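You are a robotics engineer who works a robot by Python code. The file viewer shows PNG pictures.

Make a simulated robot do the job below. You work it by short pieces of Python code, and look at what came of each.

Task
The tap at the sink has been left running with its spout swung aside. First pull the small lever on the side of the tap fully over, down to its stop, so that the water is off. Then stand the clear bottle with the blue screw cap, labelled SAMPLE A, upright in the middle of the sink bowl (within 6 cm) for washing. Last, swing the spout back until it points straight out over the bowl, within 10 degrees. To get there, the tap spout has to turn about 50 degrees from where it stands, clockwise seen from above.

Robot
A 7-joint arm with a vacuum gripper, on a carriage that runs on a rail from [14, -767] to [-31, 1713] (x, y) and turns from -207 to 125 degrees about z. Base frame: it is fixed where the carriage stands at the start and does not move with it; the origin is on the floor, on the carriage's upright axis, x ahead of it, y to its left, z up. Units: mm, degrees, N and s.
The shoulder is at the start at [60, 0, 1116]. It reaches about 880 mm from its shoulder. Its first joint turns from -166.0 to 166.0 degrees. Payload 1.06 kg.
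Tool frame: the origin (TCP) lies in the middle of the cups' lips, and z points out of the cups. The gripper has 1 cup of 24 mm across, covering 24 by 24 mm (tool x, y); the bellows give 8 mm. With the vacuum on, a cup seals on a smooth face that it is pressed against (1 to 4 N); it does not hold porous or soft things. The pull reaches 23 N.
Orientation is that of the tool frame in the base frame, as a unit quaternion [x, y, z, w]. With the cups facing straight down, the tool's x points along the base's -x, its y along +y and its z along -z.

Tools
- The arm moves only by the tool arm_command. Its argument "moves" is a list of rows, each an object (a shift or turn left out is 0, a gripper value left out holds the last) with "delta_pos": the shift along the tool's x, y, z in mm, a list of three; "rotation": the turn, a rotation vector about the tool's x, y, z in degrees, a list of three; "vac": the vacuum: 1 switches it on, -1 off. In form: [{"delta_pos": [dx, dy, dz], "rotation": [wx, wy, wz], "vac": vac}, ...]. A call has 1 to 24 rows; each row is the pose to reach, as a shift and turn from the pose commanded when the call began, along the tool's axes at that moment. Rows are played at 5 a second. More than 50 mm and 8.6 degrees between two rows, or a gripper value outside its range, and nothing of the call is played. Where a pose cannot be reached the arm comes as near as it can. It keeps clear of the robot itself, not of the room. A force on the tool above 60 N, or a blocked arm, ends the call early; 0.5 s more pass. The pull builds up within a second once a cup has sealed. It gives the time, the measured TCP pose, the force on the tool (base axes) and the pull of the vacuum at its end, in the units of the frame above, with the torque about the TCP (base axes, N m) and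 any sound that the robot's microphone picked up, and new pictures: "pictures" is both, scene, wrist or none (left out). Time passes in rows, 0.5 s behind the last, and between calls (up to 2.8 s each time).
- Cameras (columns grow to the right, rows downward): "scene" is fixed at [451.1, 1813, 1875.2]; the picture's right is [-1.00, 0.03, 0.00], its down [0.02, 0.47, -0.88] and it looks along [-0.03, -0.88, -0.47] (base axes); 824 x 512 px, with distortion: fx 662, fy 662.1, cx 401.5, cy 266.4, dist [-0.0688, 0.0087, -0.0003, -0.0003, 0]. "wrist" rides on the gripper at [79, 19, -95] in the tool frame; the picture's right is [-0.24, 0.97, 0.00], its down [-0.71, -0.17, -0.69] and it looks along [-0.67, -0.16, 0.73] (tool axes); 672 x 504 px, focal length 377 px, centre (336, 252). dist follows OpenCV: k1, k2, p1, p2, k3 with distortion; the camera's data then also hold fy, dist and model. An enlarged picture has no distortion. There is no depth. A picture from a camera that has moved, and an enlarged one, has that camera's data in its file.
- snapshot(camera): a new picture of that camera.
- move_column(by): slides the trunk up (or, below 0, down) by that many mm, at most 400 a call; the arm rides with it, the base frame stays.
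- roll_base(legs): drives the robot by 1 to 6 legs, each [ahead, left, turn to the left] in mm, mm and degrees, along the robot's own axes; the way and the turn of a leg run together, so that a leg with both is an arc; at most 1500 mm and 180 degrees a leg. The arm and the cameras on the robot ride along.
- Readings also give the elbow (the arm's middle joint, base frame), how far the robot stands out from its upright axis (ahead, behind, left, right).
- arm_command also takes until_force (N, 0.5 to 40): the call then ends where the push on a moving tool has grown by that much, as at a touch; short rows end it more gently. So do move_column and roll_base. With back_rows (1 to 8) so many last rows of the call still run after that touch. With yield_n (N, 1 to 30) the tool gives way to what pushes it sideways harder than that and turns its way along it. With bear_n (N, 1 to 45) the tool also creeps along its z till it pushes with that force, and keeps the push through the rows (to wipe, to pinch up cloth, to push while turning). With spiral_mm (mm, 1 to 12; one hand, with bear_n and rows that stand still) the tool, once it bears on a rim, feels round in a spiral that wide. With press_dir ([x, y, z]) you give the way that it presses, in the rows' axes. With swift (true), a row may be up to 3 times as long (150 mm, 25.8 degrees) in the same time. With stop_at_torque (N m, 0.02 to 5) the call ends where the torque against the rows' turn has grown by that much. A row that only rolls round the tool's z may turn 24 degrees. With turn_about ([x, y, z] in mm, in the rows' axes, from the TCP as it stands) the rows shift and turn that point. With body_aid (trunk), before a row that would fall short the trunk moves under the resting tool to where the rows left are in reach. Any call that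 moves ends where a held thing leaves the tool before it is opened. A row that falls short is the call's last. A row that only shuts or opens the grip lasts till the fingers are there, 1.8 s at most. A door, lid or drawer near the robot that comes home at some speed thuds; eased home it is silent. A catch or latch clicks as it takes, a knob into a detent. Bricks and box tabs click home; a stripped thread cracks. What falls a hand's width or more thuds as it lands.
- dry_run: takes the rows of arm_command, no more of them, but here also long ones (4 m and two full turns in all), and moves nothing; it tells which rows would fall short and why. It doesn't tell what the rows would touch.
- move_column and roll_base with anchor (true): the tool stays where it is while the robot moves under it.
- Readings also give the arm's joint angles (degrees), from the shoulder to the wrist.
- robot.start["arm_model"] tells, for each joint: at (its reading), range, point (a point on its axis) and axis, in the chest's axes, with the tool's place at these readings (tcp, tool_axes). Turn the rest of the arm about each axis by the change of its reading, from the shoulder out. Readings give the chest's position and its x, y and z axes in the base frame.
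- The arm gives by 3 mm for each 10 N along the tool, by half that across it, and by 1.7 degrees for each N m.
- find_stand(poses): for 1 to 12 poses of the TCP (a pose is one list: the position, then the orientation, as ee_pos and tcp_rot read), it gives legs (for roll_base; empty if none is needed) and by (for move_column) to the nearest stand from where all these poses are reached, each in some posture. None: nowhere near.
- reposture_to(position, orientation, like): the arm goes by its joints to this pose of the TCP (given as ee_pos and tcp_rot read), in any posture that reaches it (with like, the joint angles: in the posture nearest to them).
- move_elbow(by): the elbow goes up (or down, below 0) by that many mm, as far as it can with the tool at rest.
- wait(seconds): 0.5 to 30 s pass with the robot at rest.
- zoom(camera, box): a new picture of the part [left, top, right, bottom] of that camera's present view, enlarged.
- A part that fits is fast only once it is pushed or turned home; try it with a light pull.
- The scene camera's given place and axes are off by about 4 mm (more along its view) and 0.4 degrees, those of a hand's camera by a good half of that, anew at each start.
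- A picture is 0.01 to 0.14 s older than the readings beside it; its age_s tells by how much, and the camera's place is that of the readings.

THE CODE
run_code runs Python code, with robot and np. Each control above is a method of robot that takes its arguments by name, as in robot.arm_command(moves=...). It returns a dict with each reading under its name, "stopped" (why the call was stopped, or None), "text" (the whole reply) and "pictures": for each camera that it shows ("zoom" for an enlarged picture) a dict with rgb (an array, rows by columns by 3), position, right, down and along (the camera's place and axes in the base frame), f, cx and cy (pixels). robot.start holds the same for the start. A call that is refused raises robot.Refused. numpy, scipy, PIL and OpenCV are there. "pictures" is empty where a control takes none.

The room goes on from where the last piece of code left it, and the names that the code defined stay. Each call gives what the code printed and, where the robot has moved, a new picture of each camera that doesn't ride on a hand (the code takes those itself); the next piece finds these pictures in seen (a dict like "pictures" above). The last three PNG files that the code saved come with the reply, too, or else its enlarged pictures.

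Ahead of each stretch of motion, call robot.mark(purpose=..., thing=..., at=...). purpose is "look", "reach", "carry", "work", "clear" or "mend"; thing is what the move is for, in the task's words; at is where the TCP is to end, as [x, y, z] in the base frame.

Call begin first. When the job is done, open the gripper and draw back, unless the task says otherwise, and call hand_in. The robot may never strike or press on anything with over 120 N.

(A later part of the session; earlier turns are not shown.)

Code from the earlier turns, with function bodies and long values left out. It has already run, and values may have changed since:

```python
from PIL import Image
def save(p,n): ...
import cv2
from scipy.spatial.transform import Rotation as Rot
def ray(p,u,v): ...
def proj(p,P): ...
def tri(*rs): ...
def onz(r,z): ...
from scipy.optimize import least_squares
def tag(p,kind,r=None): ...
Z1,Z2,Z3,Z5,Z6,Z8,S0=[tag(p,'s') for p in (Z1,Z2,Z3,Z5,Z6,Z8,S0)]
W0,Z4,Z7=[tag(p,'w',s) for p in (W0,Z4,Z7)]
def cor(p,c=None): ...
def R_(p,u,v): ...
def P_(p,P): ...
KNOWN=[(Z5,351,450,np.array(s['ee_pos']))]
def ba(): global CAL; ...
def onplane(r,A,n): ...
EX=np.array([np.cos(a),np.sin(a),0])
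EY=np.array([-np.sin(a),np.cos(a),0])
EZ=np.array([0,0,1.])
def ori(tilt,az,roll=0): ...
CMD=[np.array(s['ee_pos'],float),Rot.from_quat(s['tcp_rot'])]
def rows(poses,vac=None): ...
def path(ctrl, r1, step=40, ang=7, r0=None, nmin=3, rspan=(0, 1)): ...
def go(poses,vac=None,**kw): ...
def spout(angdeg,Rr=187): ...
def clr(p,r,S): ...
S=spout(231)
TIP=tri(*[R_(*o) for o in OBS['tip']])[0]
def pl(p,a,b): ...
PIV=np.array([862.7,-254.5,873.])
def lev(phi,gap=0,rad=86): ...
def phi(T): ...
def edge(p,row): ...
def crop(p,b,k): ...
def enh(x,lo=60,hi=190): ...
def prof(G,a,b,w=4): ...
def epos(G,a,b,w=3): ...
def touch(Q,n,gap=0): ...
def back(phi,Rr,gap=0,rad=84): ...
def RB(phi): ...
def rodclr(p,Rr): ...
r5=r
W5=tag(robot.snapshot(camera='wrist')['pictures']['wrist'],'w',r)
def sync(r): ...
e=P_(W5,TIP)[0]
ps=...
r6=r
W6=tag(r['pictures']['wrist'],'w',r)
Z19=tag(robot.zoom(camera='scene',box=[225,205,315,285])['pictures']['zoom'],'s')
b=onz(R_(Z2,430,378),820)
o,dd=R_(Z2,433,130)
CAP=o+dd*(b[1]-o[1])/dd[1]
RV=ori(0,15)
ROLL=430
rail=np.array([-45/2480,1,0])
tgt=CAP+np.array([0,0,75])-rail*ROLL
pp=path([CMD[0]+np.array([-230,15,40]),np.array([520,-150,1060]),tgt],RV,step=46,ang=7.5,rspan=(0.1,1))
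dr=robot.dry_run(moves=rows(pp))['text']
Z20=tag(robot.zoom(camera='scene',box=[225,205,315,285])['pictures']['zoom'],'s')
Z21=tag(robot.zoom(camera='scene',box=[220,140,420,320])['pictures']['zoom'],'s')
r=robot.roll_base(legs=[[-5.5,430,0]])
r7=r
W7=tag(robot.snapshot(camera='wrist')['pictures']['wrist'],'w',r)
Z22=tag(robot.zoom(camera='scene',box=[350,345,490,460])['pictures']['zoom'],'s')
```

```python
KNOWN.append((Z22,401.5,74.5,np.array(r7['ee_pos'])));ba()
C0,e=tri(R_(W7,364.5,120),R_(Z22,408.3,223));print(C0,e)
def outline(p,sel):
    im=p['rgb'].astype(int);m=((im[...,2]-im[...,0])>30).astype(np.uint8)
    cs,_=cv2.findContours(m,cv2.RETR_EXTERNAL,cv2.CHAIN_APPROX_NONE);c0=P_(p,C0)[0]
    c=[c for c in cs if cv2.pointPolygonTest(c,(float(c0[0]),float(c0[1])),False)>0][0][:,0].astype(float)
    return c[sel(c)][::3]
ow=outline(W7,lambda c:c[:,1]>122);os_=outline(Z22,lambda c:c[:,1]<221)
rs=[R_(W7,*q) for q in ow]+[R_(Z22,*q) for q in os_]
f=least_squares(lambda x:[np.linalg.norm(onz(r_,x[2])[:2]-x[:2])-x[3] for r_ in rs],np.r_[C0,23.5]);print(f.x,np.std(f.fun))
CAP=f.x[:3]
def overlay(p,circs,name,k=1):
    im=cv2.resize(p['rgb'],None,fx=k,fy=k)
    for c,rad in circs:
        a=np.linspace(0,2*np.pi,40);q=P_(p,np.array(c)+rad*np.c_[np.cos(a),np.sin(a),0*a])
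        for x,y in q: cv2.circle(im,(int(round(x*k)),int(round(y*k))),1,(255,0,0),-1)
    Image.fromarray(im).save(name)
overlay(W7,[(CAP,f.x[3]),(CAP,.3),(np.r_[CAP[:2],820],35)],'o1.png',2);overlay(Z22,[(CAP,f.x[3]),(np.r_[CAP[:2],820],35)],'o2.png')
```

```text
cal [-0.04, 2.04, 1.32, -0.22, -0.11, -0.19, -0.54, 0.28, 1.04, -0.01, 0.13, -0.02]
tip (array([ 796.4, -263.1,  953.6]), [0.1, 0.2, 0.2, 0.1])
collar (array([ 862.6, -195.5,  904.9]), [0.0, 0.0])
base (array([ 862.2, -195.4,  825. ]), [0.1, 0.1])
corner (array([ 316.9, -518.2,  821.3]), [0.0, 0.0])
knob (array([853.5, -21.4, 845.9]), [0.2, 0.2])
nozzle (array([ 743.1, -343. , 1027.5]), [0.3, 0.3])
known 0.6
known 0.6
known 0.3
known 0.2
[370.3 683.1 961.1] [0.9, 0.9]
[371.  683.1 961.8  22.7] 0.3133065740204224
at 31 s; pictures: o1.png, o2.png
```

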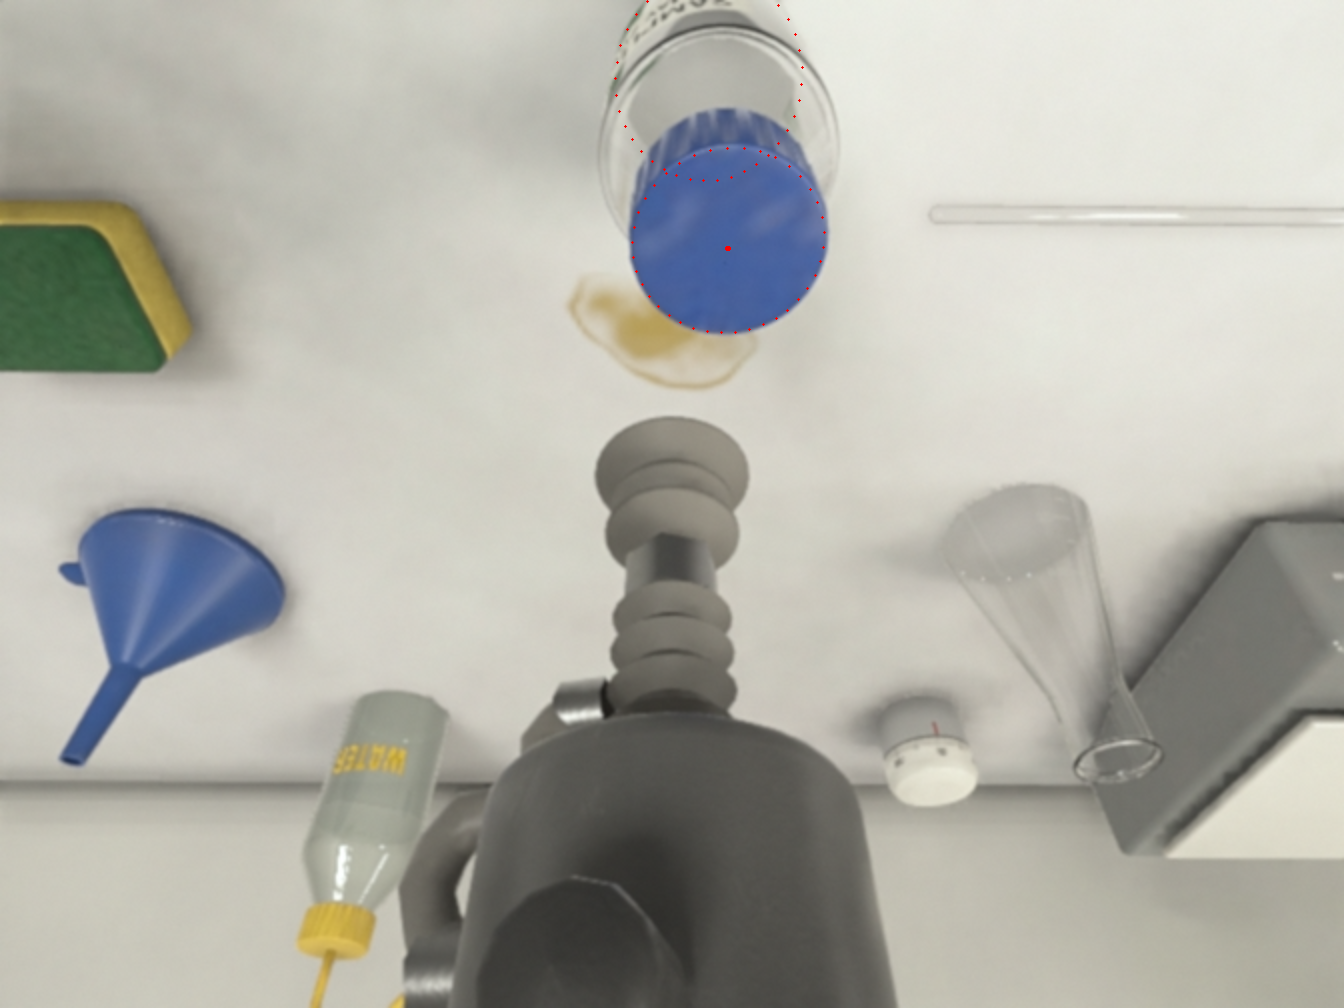

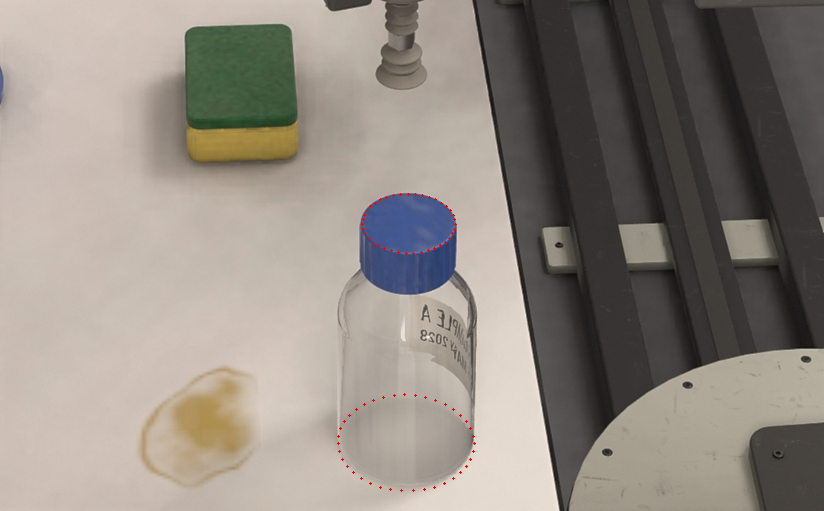

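```python
sync(r7);CAP=np.array([370.7,683.1,961.5])
p0=CMD[0].copy();ps=[]
for k,z in [(0.2,1033),(0.6,1014),(0.9,993),(1,976),(1,966),(1,960),(1,956.5),(1,956.5),(1,956.5)]:
    ps.append((np.r_[p0[:2]+k*(CAP[:2]-p0[:2]),z],RV))
mv=rows(ps)
for m in mv[5:]: m['vac']=1
r=robot.arm_command(moves=mv,pictures='wrist');print(r['text']);r8=r;CMD[:]=list(ps[-1])
W8=tag(r['pictures']['wrist'],'w',r);save(W8,'w8.png')
Z23=tag(robot.zoom(camera='scene',box=[350,345,490,460])['pictures']['zoom'],'s');save(Z23,'z23.png')
bb=onz(R_(Z8,636,482),820);print('beaker',bb,onplane(R_(Z8,635,362),bb,[0,1,0]))
```

```text
time_s: 32.9
ee_pos: [370.5, 682.5, 960.4]
tcp_rot: [-0.13, 0.992, 0.0, -0.002]
contact_force: [-0.4, -0.2, 6.7]
mean force: [-1.59, -0.61, 7.27]
wrist_torque: [0.01, -0.06, 0.02]
pull: 23.0
joint angles: [-72.9, 50.2, -25.3, 74.8, 22.4, 60.1, 29.1]
elbow: [153.7, 453.0, 1303.6]
joints allow a turn about the tool's z of: [160.0, -240.0]
trunk travel left (down, up): [-523.0, 67.0]
robot x, y, heading: [-1.0, 193.4, -0.2]
stands out: [429.0, 223.0, 1732.0, 1172.0]
chest position: [-4.0, 192.2, 1115.2]
chest axes: [[1.0, -0.0034, 0.0004], [0.0034, 1.0, 0.0004], [-0.0004, -0.0004, 1.0]]
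beaker [476.  223.5 820. ] [474.6 223.5 914.8]
at 33 s; pictures: scene, w8.png, z23.png
```

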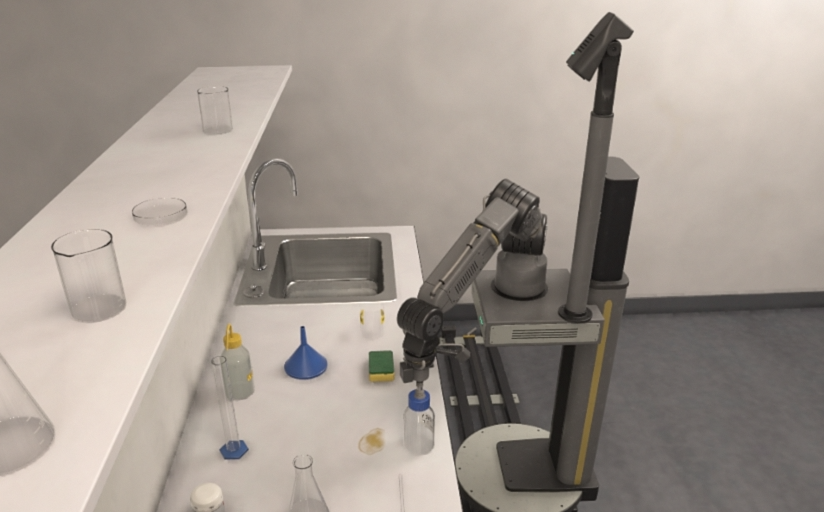

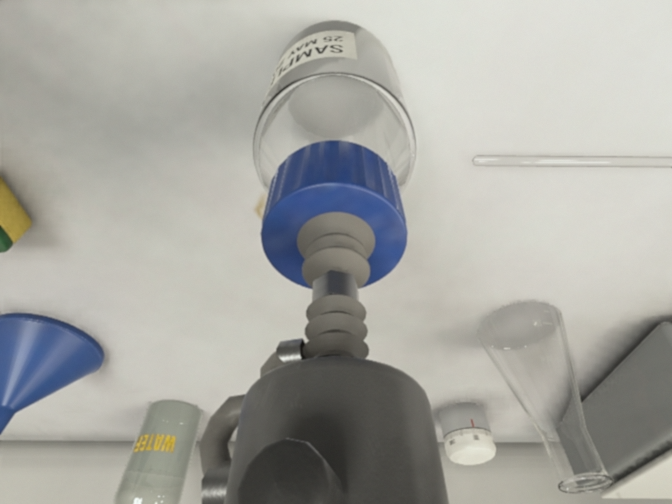

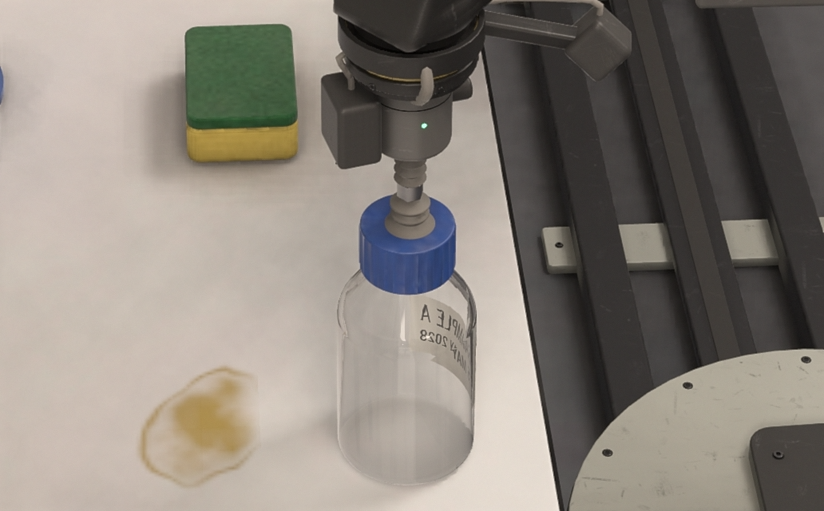

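```python
robot.mark(purpose='carry',thing='clear bottle with the blue screw cap, SAMPLE A',at=[605.,-200.,792.])
pp=path([CMD[0]+[0,0,150],CMD[0]+[10,-30,185],np.array([588,250,1112.])],RV,step=36)
dr=robot.dry_run(moves=rows(pp))['text'];print(len(pp),dr);assert 'every row' in dr
r=go(pp)
if not r['stopped'] and r['pull']>15:
    r=robot.roll_base(legs=[[7,-320,0]]);print(r['text'])
r9=r
W9=tag(robot.snapshot(camera='wrist')['pictures']['wrist'],'w',r);save(W9,'w9.png')
c=P_(W9,[657,-199,650])[0];print(c)
Z24=tag(robot.zoom(camera='wrist',box=[int(c[0]-70),max(0,int(c[1]-55)),int(c[0]+70),max(0,int(c[1]-55))+105])['pictures']['zoom'],'w',r);save(Z24,'z24.png')
Z25=tag(robot.zoom(camera='scene',box=[240,160,440,320])['pictures']['zoom'],'s');save(Z25,'z25.png')
```

```text
19 every row is in reach
time_s: 37.1
ee_pos: [590.2, 250.2, 1110.5]
tcp_rot: [-0.132, 0.991, 0.0, 0.0]
contact_force: [-0.1, 1.0, -2.7]
wrist_torque: [0.04, 0.03, -0.02]
pull: 22.9
joint angles: [-31.6, 34.0, -37.7, 79.3, 20.8, 73.6, -22.5]
elbow: [246.5, 283.1, 1373.7]
joints allow a turn about the tool's z of: [220.0, -160.0]
trunk travel left (down, up): [-523.0, 67.0]
robot x, y, heading: [-1.0, 193.4, -0.2]
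stands out: [637.0, 223.0, 1732.0, 1172.0]
chest position: [-3.6, 193.4, 1116.5]
chest axes: [[1.0, -0.0034, -0.0002], [0.0034, 1.0, 0.0], [0.0002, 0.0, 1.0]]
time_s: 39.5
ee_pos: [595.5, -65.9, 1110.7]
tcp_rot: [-0.132, 0.991, 0.0, 0.0]
contact_force: [-0.4, -0.3, -2.3]
wrist_torque: [-0.01, -0.02, -0.02]
pull: 23.3
joint angles: [-31.6, 33.9, -37.7, 79.4, 20.7, 73.6, -22.4]
elbow: [253.1, -33.8, 1372.6]
trunk travel left (down, up): [-522.0, 68.0]
robot x, y, heading: [5.7, -123.3, -0.2]
stands out: [636.0, 223.0, 2049.0, 855.0]
chest position: [1.3, -123.8, 1115.5]
chest axes: [[1.0, -0.0033, 0.0], [0.0033, 1.0, 0.0], [0.0, 0.0, 1.0]]
[234.9  42.9]
at 40 s; pictures: scene, w9.png, z24.png, z25.png
```

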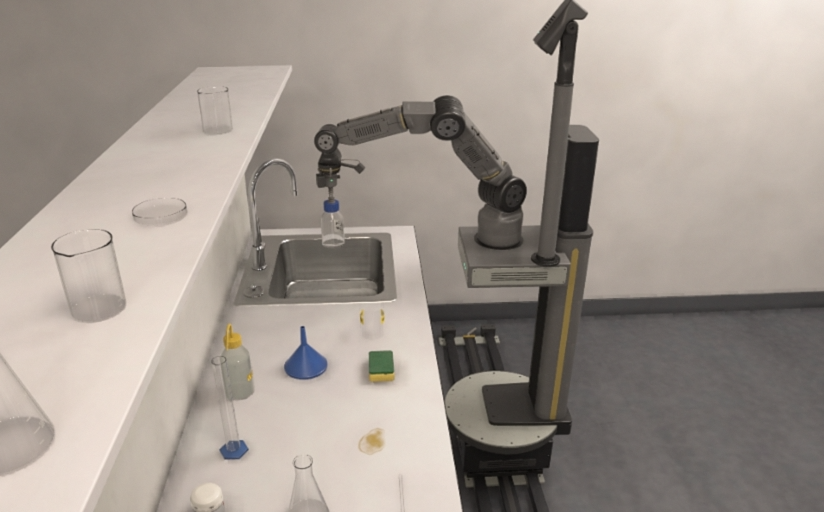

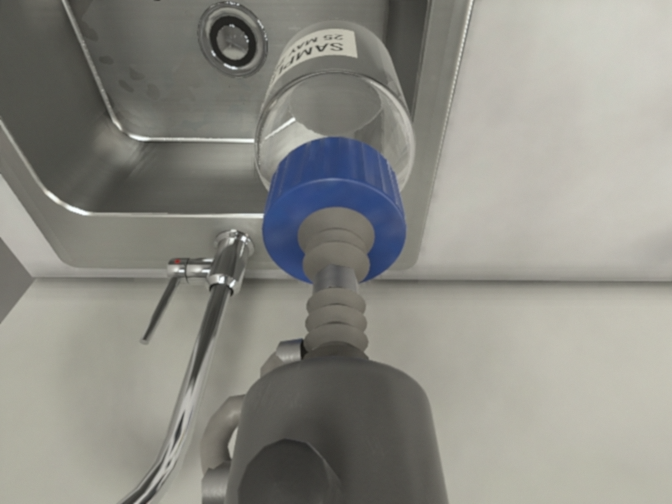

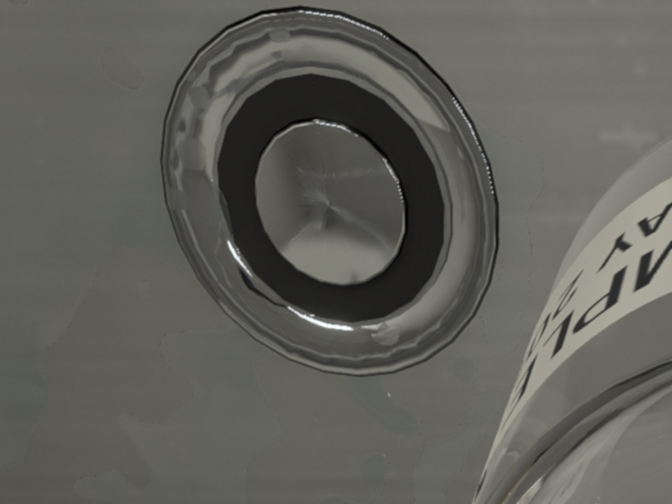

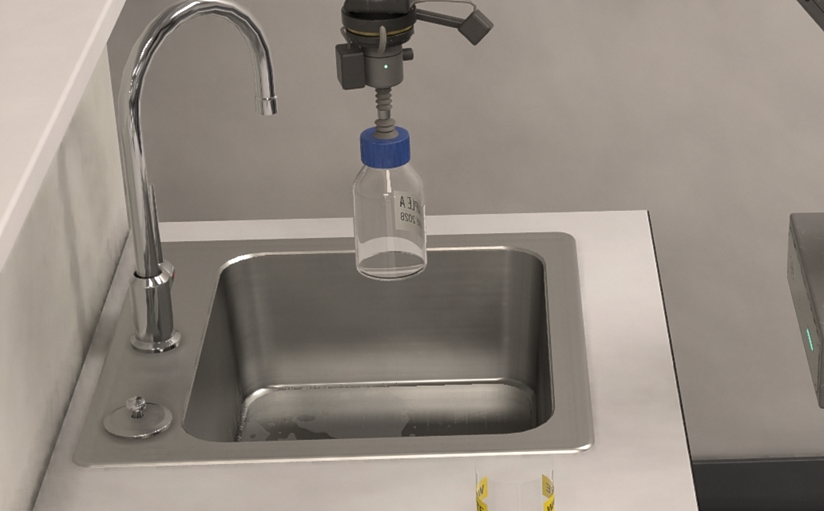

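```python
print('drain ring',tri(R_(Z24,331,197),R_(Z7,359.5,234.5)),'plug top',tri(R_(Z24,329,207),R_(Z7,360,238)))
D=tri(R_(Z24,331,197),R_(Z7,359.5,234.5))[0]
for nm,pts in [('outer',[(161,160),(300,7),(497,220),(360,376),(200,290),(450,95)]),('black',[(218,175),(305,73),(444,215),(350,321)]),('plug',[(256,190),(315,120),(406,210),(345,285)])]:
    print(nm,[round(np.linalg.norm(onz(R_(Z24,*q),D[2])-D),1) for q in pts])
print('lever tip',tri(R_(W9,144,342),R_(Z20,334.5,82)))
print('back edge',[onz(R_(W9,*q),822).round() for q in [(110,213),(250,214)]],'wall',[onz(R_(W9,*q),820).round() for q in [(40,277),(660,280)]])
```

```text
drain ring (array([ 652.6, -198.9,  656.5]), [0.9, 0.9]) plug top (array([ 653.8, -198.7,  662.7]), [0.4, 0.4])
outer [np.float64(45.6), np.float64(43.1), np.float64(44.3), np.float64(47.3), np.float64(48.5), np.float64(42.4)]
black [np.float64(30.7), np.float64(28.6), np.float64(29.9), np.float64(32.4)]
plug [np.float64(20.8), np.float64(17.8), np.float64(19.6), np.float64(22.9)]
lever tip (array([ 862.7, -262.2,  978. ]), [0.7, 0.7])
back edge [array([ 813., -348.,  822.]), array([ 810., -170.,  822.])] wall [array([ 938., -500.,  820.]), array([918., 428., 820.])]
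at 40 s; pictures: none, as the robot has not moved
```

```python
sync(r9)
PL=np.array([598.,-200.,814.])
robot.mark(purpose='carry',thing='clear bottle with the blue screw cap, SAMPLE A',at=[598.,-200.,796.])
pp=path([np.array([597,-190,1070.]),PL+[0,0,150],PL],RV,step=36)
dr=robot.dry_run(moves=rows(pp+[(PL-[0,0,30],RV)]))['text'];print(len(pp),dr);assert 'every row' in dr
r=go(pp)
if not r['stopped']:
    r=go([(PL-[0,0,k],RV) for k in np.arange(3,33,2.5)],until_force=3,pictures='wrist')
r10=r
W10=tag(r['pictures']['wrist'],'w',r);save(W10,'w10.png')
Z26=tag(robot.zoom(camera='scene',box=[280,225,400,315])['pictures']['zoom'],'s');save(Z26,'z26.png')
```

```text
13 every row is in reach
time_s: 42.6
ee_pos: [600.9, -200.3, 814.3]
tcp_rot: [-0.132, 0.991, 0.0, 0.001]
contact_force: [-0.2, -0.5, -3.4]
wrist_torque: [-0.02, 0.01, 0.02]
pull: 22.9
joint angles: [-10.4, 60.9, -26.5, 84.5, 34.8, 42.7, -45.5]
elbow: [365.7, -84.9, 1247.4]
joints allow a turn about the tool's z of: [230.0, -180.0]
trunk travel left (down, up): [-522.0, 68.0]
robot x, y, heading: [5.7, -123.8, -0.2]
stands out: [656.0, 223.0, 2050.0, 855.0]
chest position: [2.7, -124.2, 1114.4]
chest axes: [[1.0, -0.0033, -0.0001], [0.0033, 1.0, 0.0], [0.0001, 0.0, 1.0]]
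time_s: 45.1
ee_pos: [597.5, -202.0, 791.8]
tcp_rot: [-0.132, 0.991, 0.0, 0.0]
contact_force: [0.2, 0.6, -2.4]
wrist_torque: [0.0, -0.01, 0.04]
pull: 23.3
joint angles: [-9.3, 63.2, -25.1, 84.0, 35.3, 40.7, -46.1]
elbow: [370.5, -93.6, 1233.9]
joints allow a turn about the tool's z of: [230.0, -180.0]
trunk travel left (down, up): [-522.0, 68.0]
robot x, y, heading: [5.7, -123.8, -0.2]
stands out: [653.0, 223.0, 2050.0, 855.0]
chest position: [2.7, -124.2, 1114.4]
chest axes: [[1.0, -0.0033, -0.0002], [0.0033, 1.0, 0.0], [0.0002, 0.0, 1.0]]
stopped in row 10: the force on the tool changed by as much as was asked; the commanded pose now lies on the row's line, as far along as the tool got
at 45 s; pictures: scene, w10.png, z26.png
```

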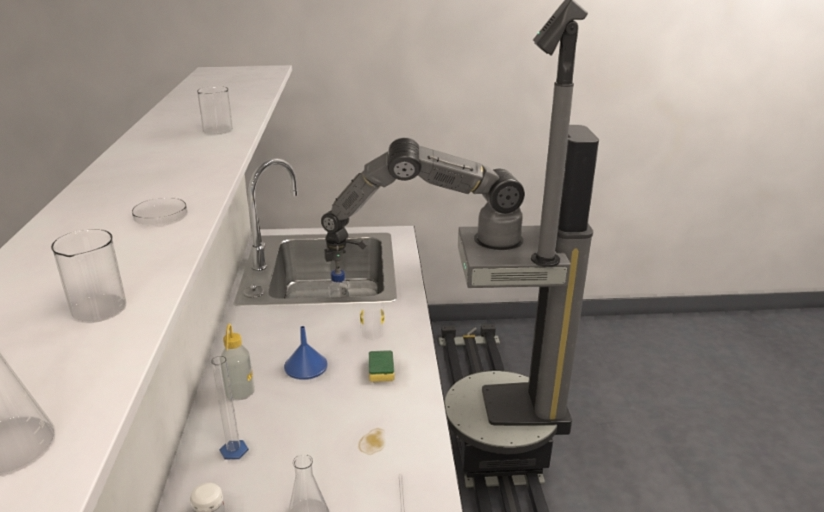

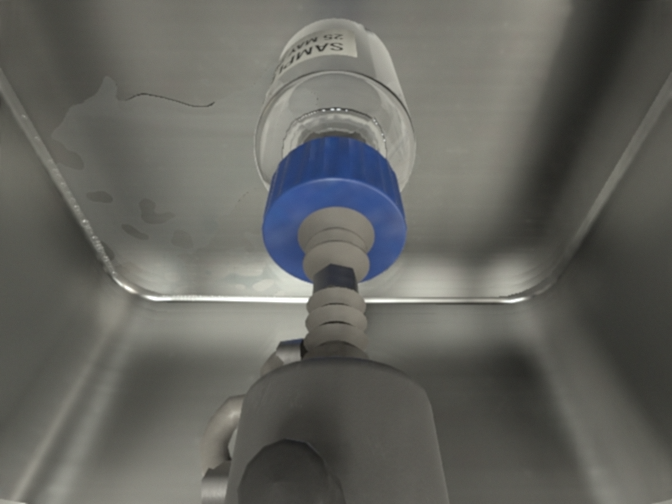

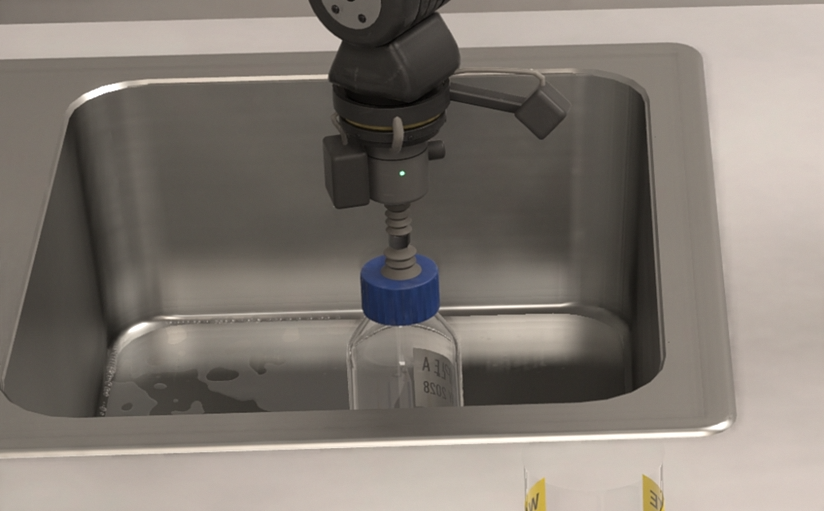

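```python
CMD[1]=Rot.from_quat(r10['tcp_rot']);p=CMD[0]-[0,0,2.2];q=CMD[1]
r=go([(p,q),(p,q)],pictures='wrist');r11=r
W11=tag(r['pictures']['wrist'],'w',r)
Image.fromarray(np.hstack([crop(x,(230,0,440,300),2) for x in (W8,W10,W11)])).save('cmp.png')
```

```text
time_s: 45.6
ee_pos: [599.1, -200.8, 792.5]
tcp_rot: [-0.132, 0.991, -0.001, 0.001]
contact_force: [-0.5, -0.4, 1.7]
wrist_torque: [0.0, 0.01, 0.03]
pull: 22.6
joint angles: [-9.4, 63.4, -25.1, 83.7, 35.3, 40.7, -45.9]
elbow: [371.3, -88.3, 1234.4]
joints allow a turn about the tool's z of: [230.0, -180.0]
trunk travel left (down, up): [-522.0, 68.0]
robot x, y, heading: [5.7, -123.8, -0.2]
stands out: [654.0, 223.0, 2050.0, 855.0]
chest position: [2.5, -124.2, 1114.6]
chest axes: [[1.0, -0.0034, 0.0001], [0.0034, 1.0, 0.0], [-0.0001, 0.0, 1.0]]
at 46 s; pictures: scene, cmp.png
```

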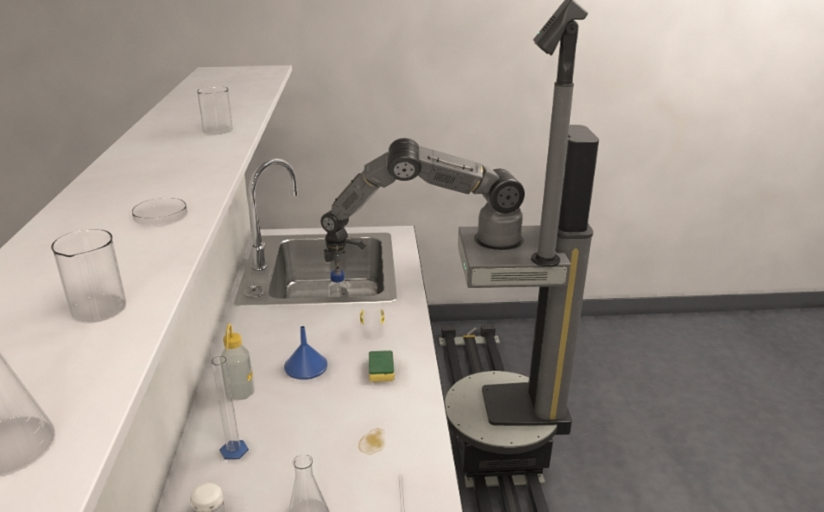

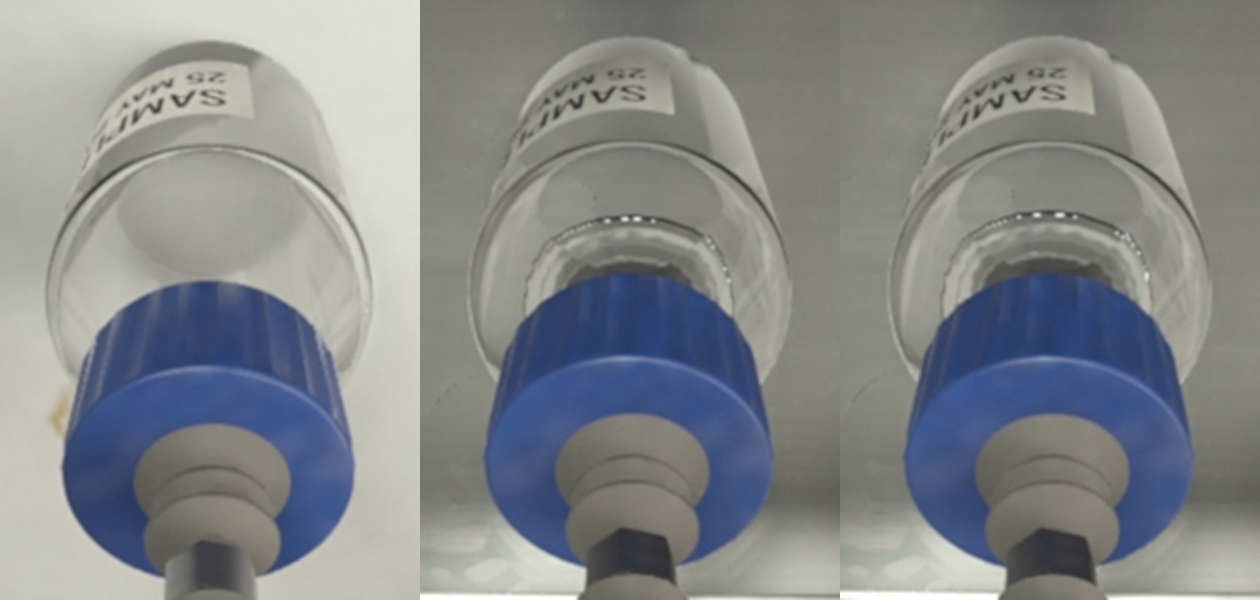

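```python
robot.mark(purpose='clear',thing='clear bottle with the blue screw cap, SAMPLE A',at=[599.,-201.,792.])
r=robot.arm_command(moves=[{'vac':-1},{'vac':-1}]);print(r['text']);r12=r;sync(r)
AX=np.array([862.4,-195.5,0]);S=spout(231.1,189.6)
RS=ori(65,26);ds=RS.apply([0,0,1]);sv=np.array([-np.sin(np.radians(26)),np.cos(np.radians(26)),0])
def sp(th,gap=0):
    N=AX+189.6*np.array([np.cos(np.radians(th)),np.sin(np.radians(th)),0])+EZ*1057
    return N+18*ds-(21.5+gap)*sv
pre=sp(231.1,14);print(pre,sp(181))
pp=path([CMD[0]+[0,0,170],np.array([610,-300,1000.]),pre-70*ds-35*sv-EZ*40,pre],RS,step=42,ang=7,rspan=(0.1,0.95))
for p,q in pp: print(p,min(clr(p,q,S)),(p+q.apply([82,20,-98])).round())
print(robot.dry_run(moves=rows(pp+[(sp(th),RS) for th in (231,215,200,180)]))['text'])
for th in (231,205,181): print(clr(sp(th),RS,spout(th,189.6)))
```

```text
time_s: 46.6
ee_pos: [597.9, -200.5, 790.4]
tcp_rot: [-0.132, 0.991, -0.001, 0.001]
contact_force: [0.4, -0.1, 0.8]
mean force: [0.73, -0.35, 1.53]
wrist_torque: [0.02, 0.02, -0.02]
pull: 0.0
joint angles: [-9.4, 63.4, -25.0, 83.9, 35.3, 40.4, -46.0]
elbow: [371.3, -88.3, 1234.4]
joints allow a turn about the tool's z of: [230.0, -180.0]
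trunk travel left (down, up): [-522.0, 68.0]
robot x, y, heading: [5.7, -123.8, -0.2]
stands out: [653.0, 223.0, 2050.0, 855.0]
chest position: [2.5, -124.2, 1114.4]
chest axes: [[1.0, -0.0033, 0.0], [0.0033, 1.0, 0.0], [0.0, 0.0, 1.0]]
[ 773.6 -367.8 1049.4] [ 696.9 -211.  1049.4]
[ 597.9 -200.6  797.6] 133 [ 513. -203.  895.]
[ 598.1 -201.7  819.1] 130 [ 513. -204.  917.]
[ 599.2 -206.9  854.6] 133 [ 508. -212.  946.]
[ 602.  -217.4  888.8] 136 [ 502. -228.  970.]
[ 607.8 -233.6  920.3] 138 [ 500. -249.  990.]
[ 617.1 -254.8  947.8] 119 [ 502. -275. 1004.]
[ 630.1 -279.1  970.7] 100 [ 511. -303. 1014.]
[ 646.7 -304.7  989.7] 80 [ 524. -332. 1019.]
[ 666.7 -330.  1005.5] 58 [ 542. -360. 1020.]
[ 690.2 -353.5 1019.2] 34 [ 565. -386. 1019.]
[ 717.7 -372.9 1031.5] 20 [ 594. -408. 1016.]
[ 750.3 -381.5 1042.8] 16 [ 630. -417. 1013.]
[ 769.  -373.2 1048.2] 12 [ 649. -409. 1015.]
[ 773.6 -367.8 1049.4] 11 [ 654. -404. 1016.]
every row is in reach
[-2, 4, 11, 3, 23, 34, 64, 97, 70, 82]
[-2, 4, 11, 3, 23, 34, 64, 97, 70, 82]
[-2, 4, 11, 3, 22, 33, 64, 96, 70, 82]
at 47 s; pictures: scene
```

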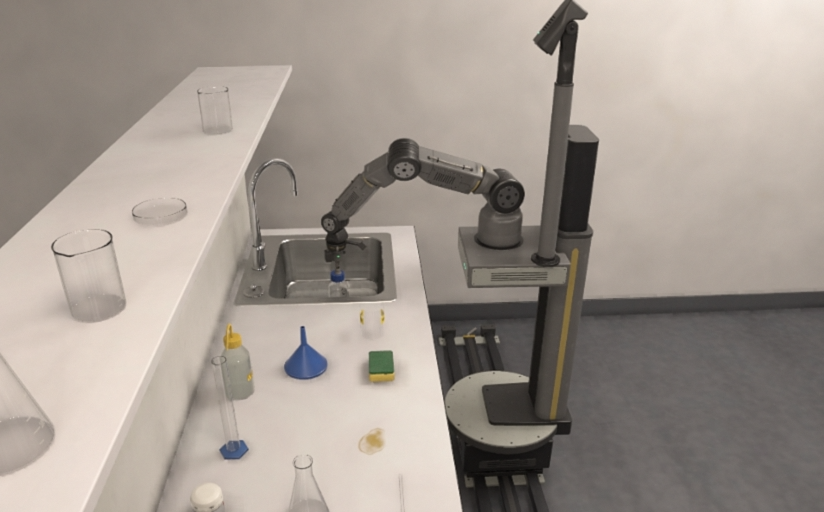

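```python
def sp(th,gap=0):
    N=AX+189.6*np.array([np.cos(np.radians(th)),np.sin(np.radians(th)),0])+EZ*1057
    return N+15*ds-(21.5+gap)*sv
pre=sp(231.1,15)
pp=path([CMD[0]+[0,0,170],np.array([606,-305,1000.]),pre-70*ds-45*sv-EZ*40,pre],RS,step=42,ang=7,rspan=(0.1,0.95))
print([min(clr(p,q,S)) for p,q in pp]);dr=robot.dry_run(moves=rows(pp))['text'];assert 'every row' in dr
robot.mark(purpose='reach',thing='tap spout',at=[float(x) for x in pre])
r=go(pp,vac=-1,pictures='wrist');r13=r
W13=tag(r['pictures']['wrist'],'w',r);save(W13,'w13.png');print(P_(W13,[743.1,-343,1027.5]))
Z27=tag(robot.zoom(camera='scene',box=[220,140,420,320])['pictures']['zoom'],'s');save(Z27,'z27.png')
```

```text
[133, 130, 132, 136, 137, 117, 99, 80, 58, 37, 25, 21, 14, 11]
time_s: 49.9
ee_pos: [771.3, -371.4, 1050.9]
tcp_rot: [-0.19, 0.822, 0.119, 0.524]
contact_force: [0.0, -0.3, -0.1]
wrist_torque: [-0.01, -0.01, -0.01]
pull: 0.1
joint angles: [34.2, 60.4, 8.0, 54.7, 70.1, 47.7, -101.6]
elbow: [317.2, -291.7, 1245.6]
joints allow a turn about the tool's z of: [270.0, -70.0]
trunk travel left (down, up): [-522.0, 68.0]
robot x, y, heading: [5.7, -123.8, -0.2]
stands out: [779.0, 223.0, 2050.0, 855.0]
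chest position: [2.5, -124.3, 1114.6]
chest axes: [[1.0, -0.0034, 0.0001], [0.0034, 1.0, 0.0001], [-0.0001, -0.0001, 1.0]]
[[453.4 139.9]]
at 50 s; pictures: scene, w13.png, z27.png
```

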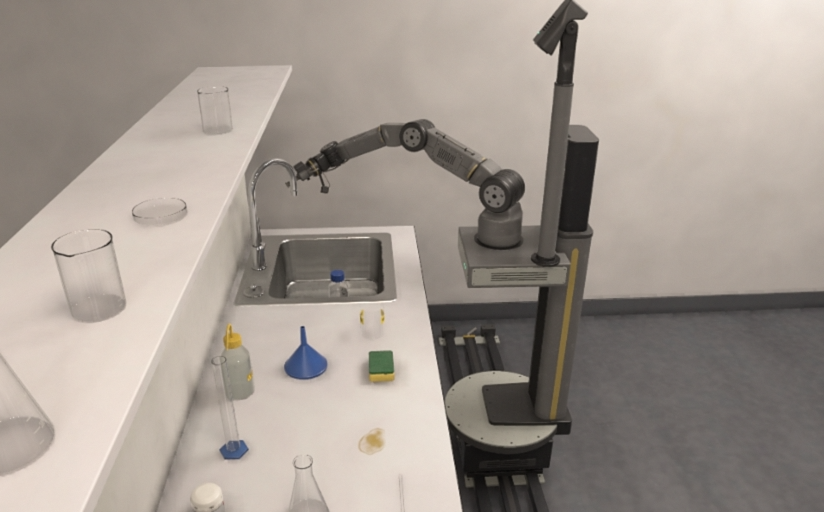

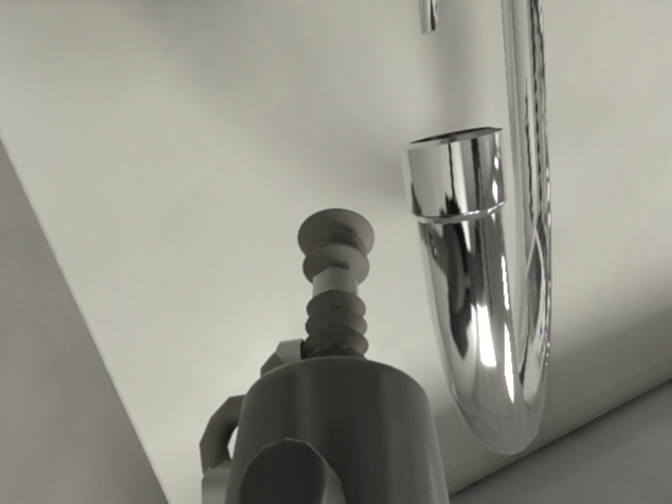

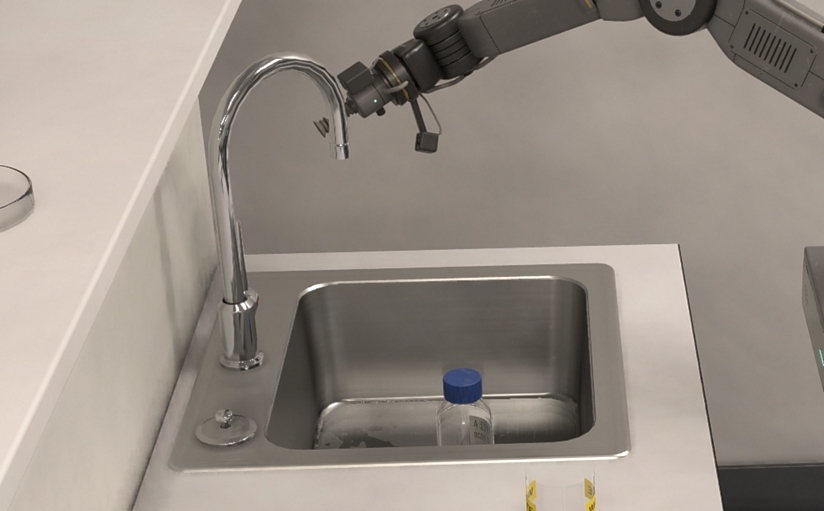

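```python
sync(r13)
v=np.array([1.5,2,2.6]+[3.2]*12+[2.6,1.9,1.2,0.6]);th=231.1-np.cumsum(v)/v.sum()*(231.1-180.4)
ps=[(sp(231.1,7),RS),(sp(231.1,0),RS)]+[(sp(x),RS) for x in th]
dr=robot.dry_run(moves=rows(ps))['text'];assert 'every row' in dr
robot.mark(purpose='work',thing='tap spout',at=[float(x) for x in ps[-1][0]])
r=go(ps,pictures='wrist');r14=r
W14=tag(r['pictures']['wrist'],'w',r);save(W14,'w14.png')
Z28=tag(robot.zoom(camera='scene',box=[235,145,355,245])['pictures']['zoom'],'s');save(Z28,'z28.png')
for a in (176,181,186):
    N=AX+189.6*np.array([np.cos(np.radians(a)),np.sin(np.radians(a)),0])+EZ*1027.5;print(a,P_(W14,N),P_(Z28,N))
```

```text
time_s: 54.5
ee_pos: [694.8, -209.1, 1051.3]
tcp_rot: [-0.187, 0.822, 0.122, 0.524]
contact_force: [0.3, -0.5, -0.5]
wrist_torque: [0.02, 0.01, 0.01]
pull: 0.0
joint angles: [34.2, 38.5, 19.9, 98.9, 98.7, 32.7, -134.6]
elbow: [257.3, -246.1, 1351.7]
joints allow a turn about the tool's z of: [300.0, -40.0]
trunk travel left (down, up): [-522.0, 68.0]
robot x, y, heading: [5.7, -123.8, -0.2]
stands out: [700.0, 223.0, 2050.0, 855.0]
chest position: [2.7, -124.2, 1114.0]
chest axes: [[1.0, -0.0033, -0.0001], [0.0033, 1.0, 0.0001], [0.0001, -0.0001, 1.0]]
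176 [[426.9 142.6]] [[492.8 344.9]]
181 [[374.7 156.2]] [[495.6 334.8]]
186 [[315.8 171.1]] [[496.2 324.9]]
at 54 s; pictures: scene, w14.png, z28.png
```

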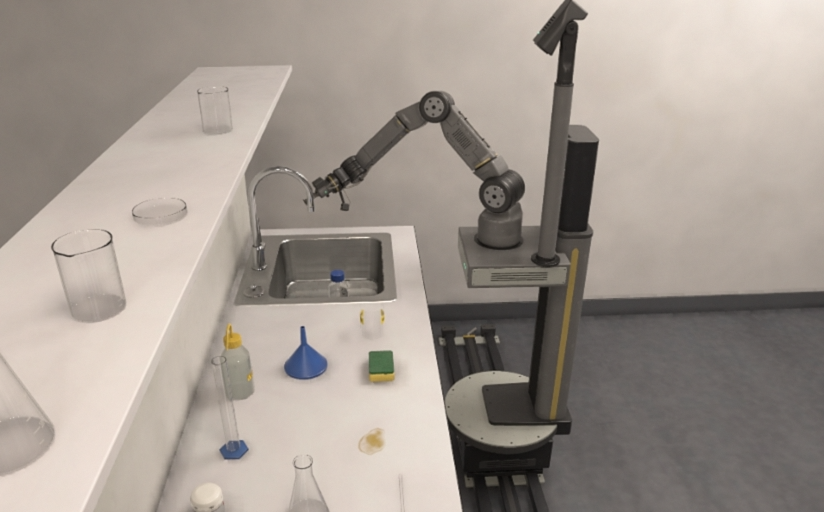

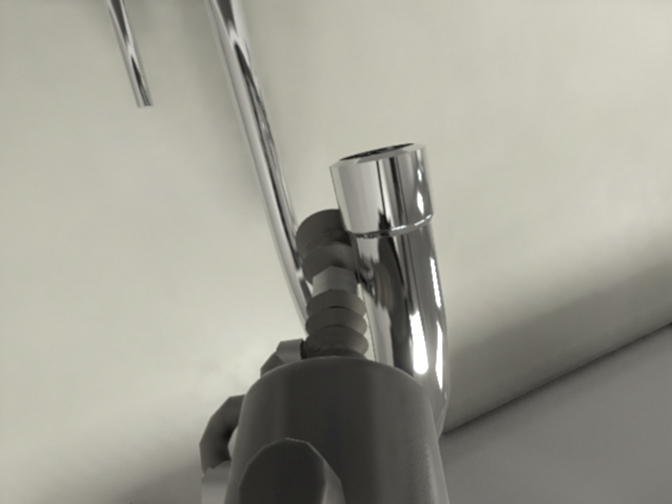

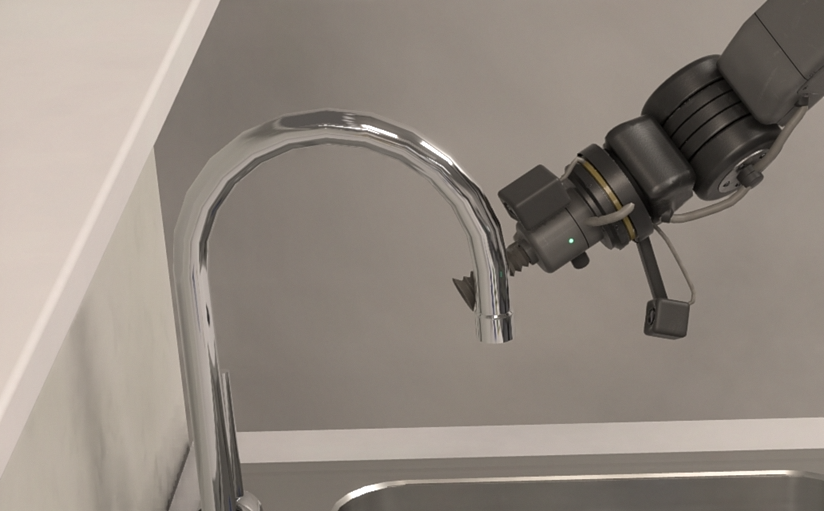

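```python
sync(r14);end=np.array([540,-275,1110.])
pp=path([CMD[0]-55*sv-10*ds,end],ori(35,20),step=40,ang=7,rspan=(0.15,1))
S2=spout(180.7,189.6);print([min(clr(p,q,S2)) for p,q in pp]);dr=robot.dry_run(moves=rows(pp))['text'];assert 'every row' in dr
robot.mark(purpose='clear',thing='tap spout',at=[float(x) for x in end])
r=go(pp,vac=-1,pictures='wrist');r15=r
W15=tag(r['pictures']['wrist'],'w',r)
N=AX+189.6*np.array([np.cos(np.radians(181)),np.sin(np.radians(181)),0])+EZ*1027.5
overlay(W15,[(N,12.3),([862.7,-262.2,978],4.7)],'w15.png')
Z29=tag(robot.zoom(camera='scene',box=[220,140,420,320])['pictures']['zoom'],'s')
overlay(Z29,[(N,12.3),([598,-200.5,791],23)],'z29.png')
print('cap',onz(R_(Z29,462,377),791))
S1=robot.snapshot(camera='scene')['pictures']['scene']
Image.fromarray(np.vstack([S1['rgb'],np.clip(3*abs(S1['rgb'].astype(int)-S0['rgb']),0,255).astype(np.uint8)])).save('diff.png')
```

```text
[1, 16, 34, 56, 82, 111, 128, 134]
time_s: 56.4
ee_pos: [539.2, -275.8, 1108.2]
tcp_rot: [-0.164, 0.939, 0.05, 0.298]
contact_force: [-1.0, -0.2, -0.5]
wrist_torque: [0.0, 0.0, 0.0]
pull: 0.1
joint angles: [26.5, 12.0, -0.5, 111.2, 41.8, 39.0, -76.1]
elbow: [158.3, -170.2, 1431.1]
joints allow a turn about the tool's z of: [250.0, -100.0]
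trunk travel left (down, up): [-522.0, 68.0]
robot x, y, heading: [5.7, -123.8, -0.2]
stands out: [549.0, 223.0, 2050.0, 855.0]
chest position: [2.5, -124.2, 1114.0]
chest axes: [[1.0, -0.0033, 0.0001], [0.0033, 1.0, 0.0], [-0.0001, 0.0, 1.0]]
cap [ 598.7 -202.2  791. ]
at 56 s; pictures: scene, w15.png, z29.png, diff.png
```

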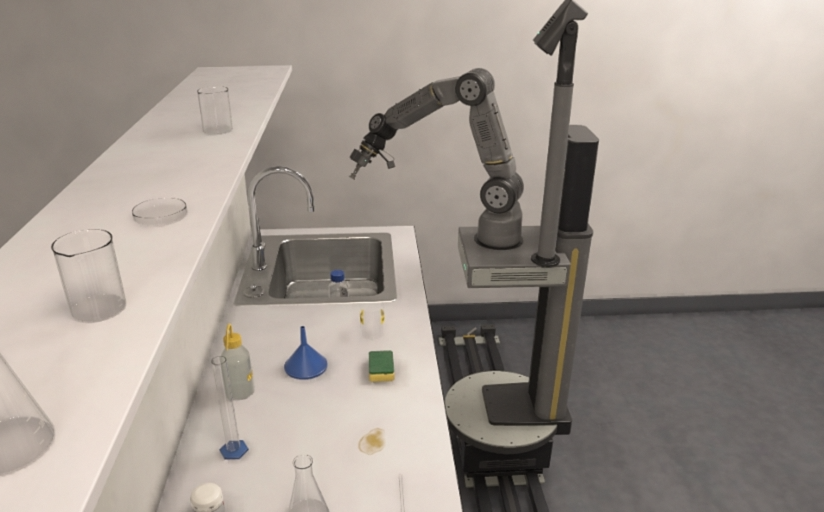

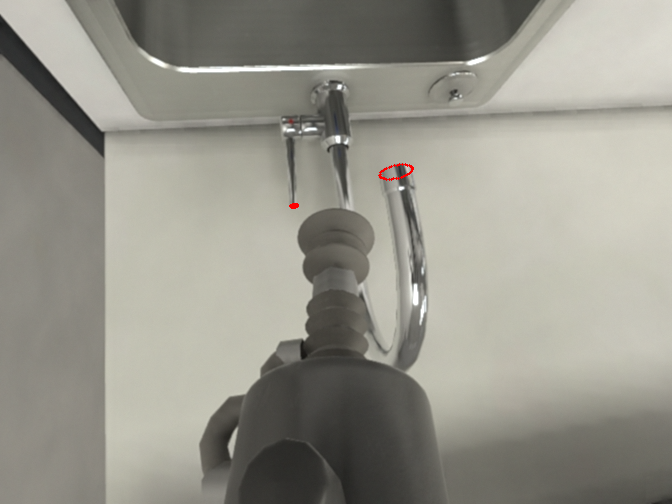

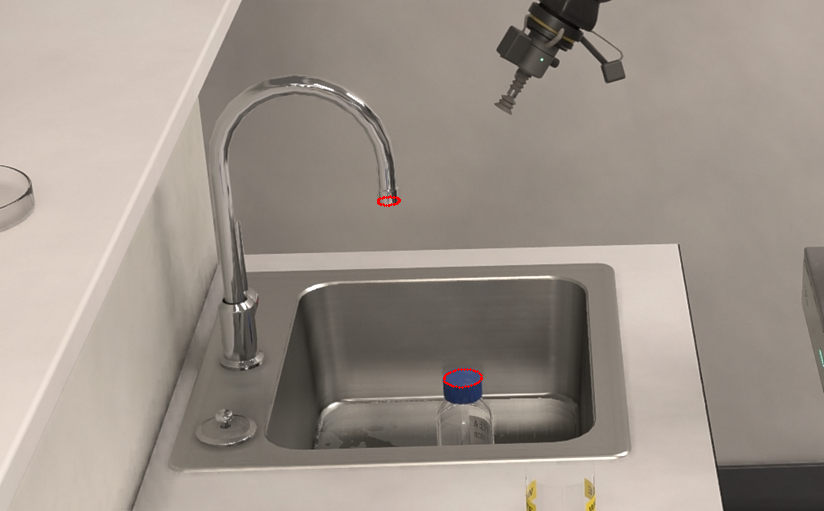

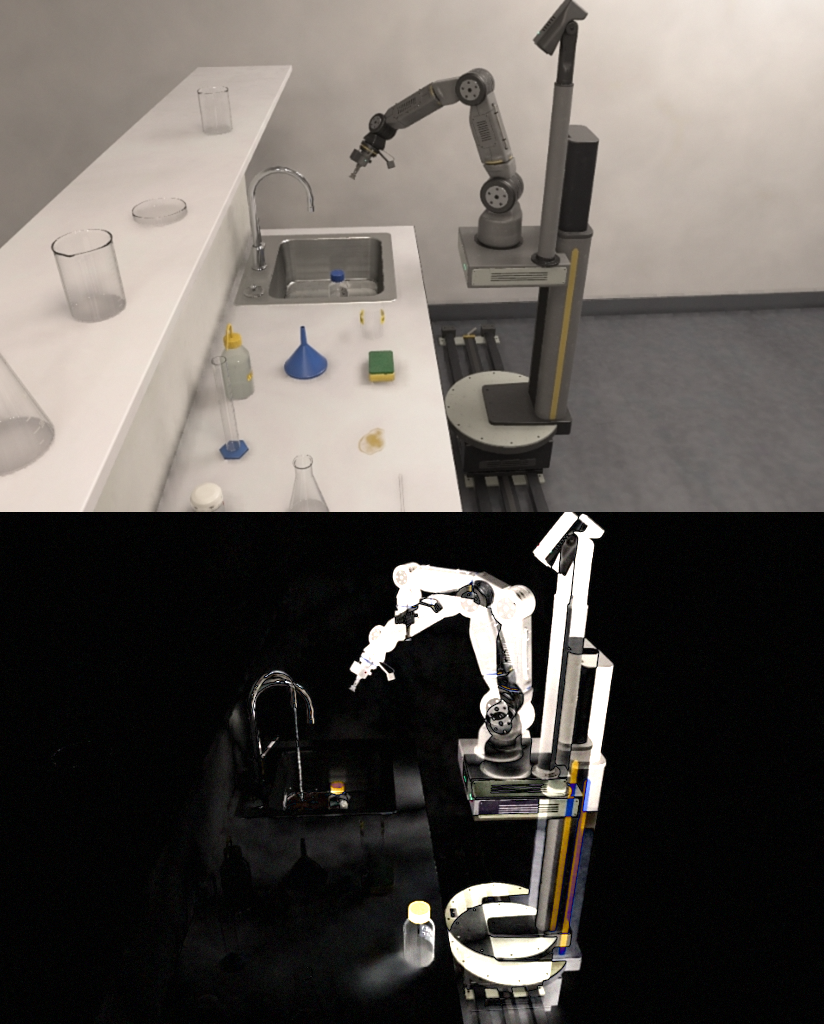

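Request:
hand_in()

```text
Handed in.
```

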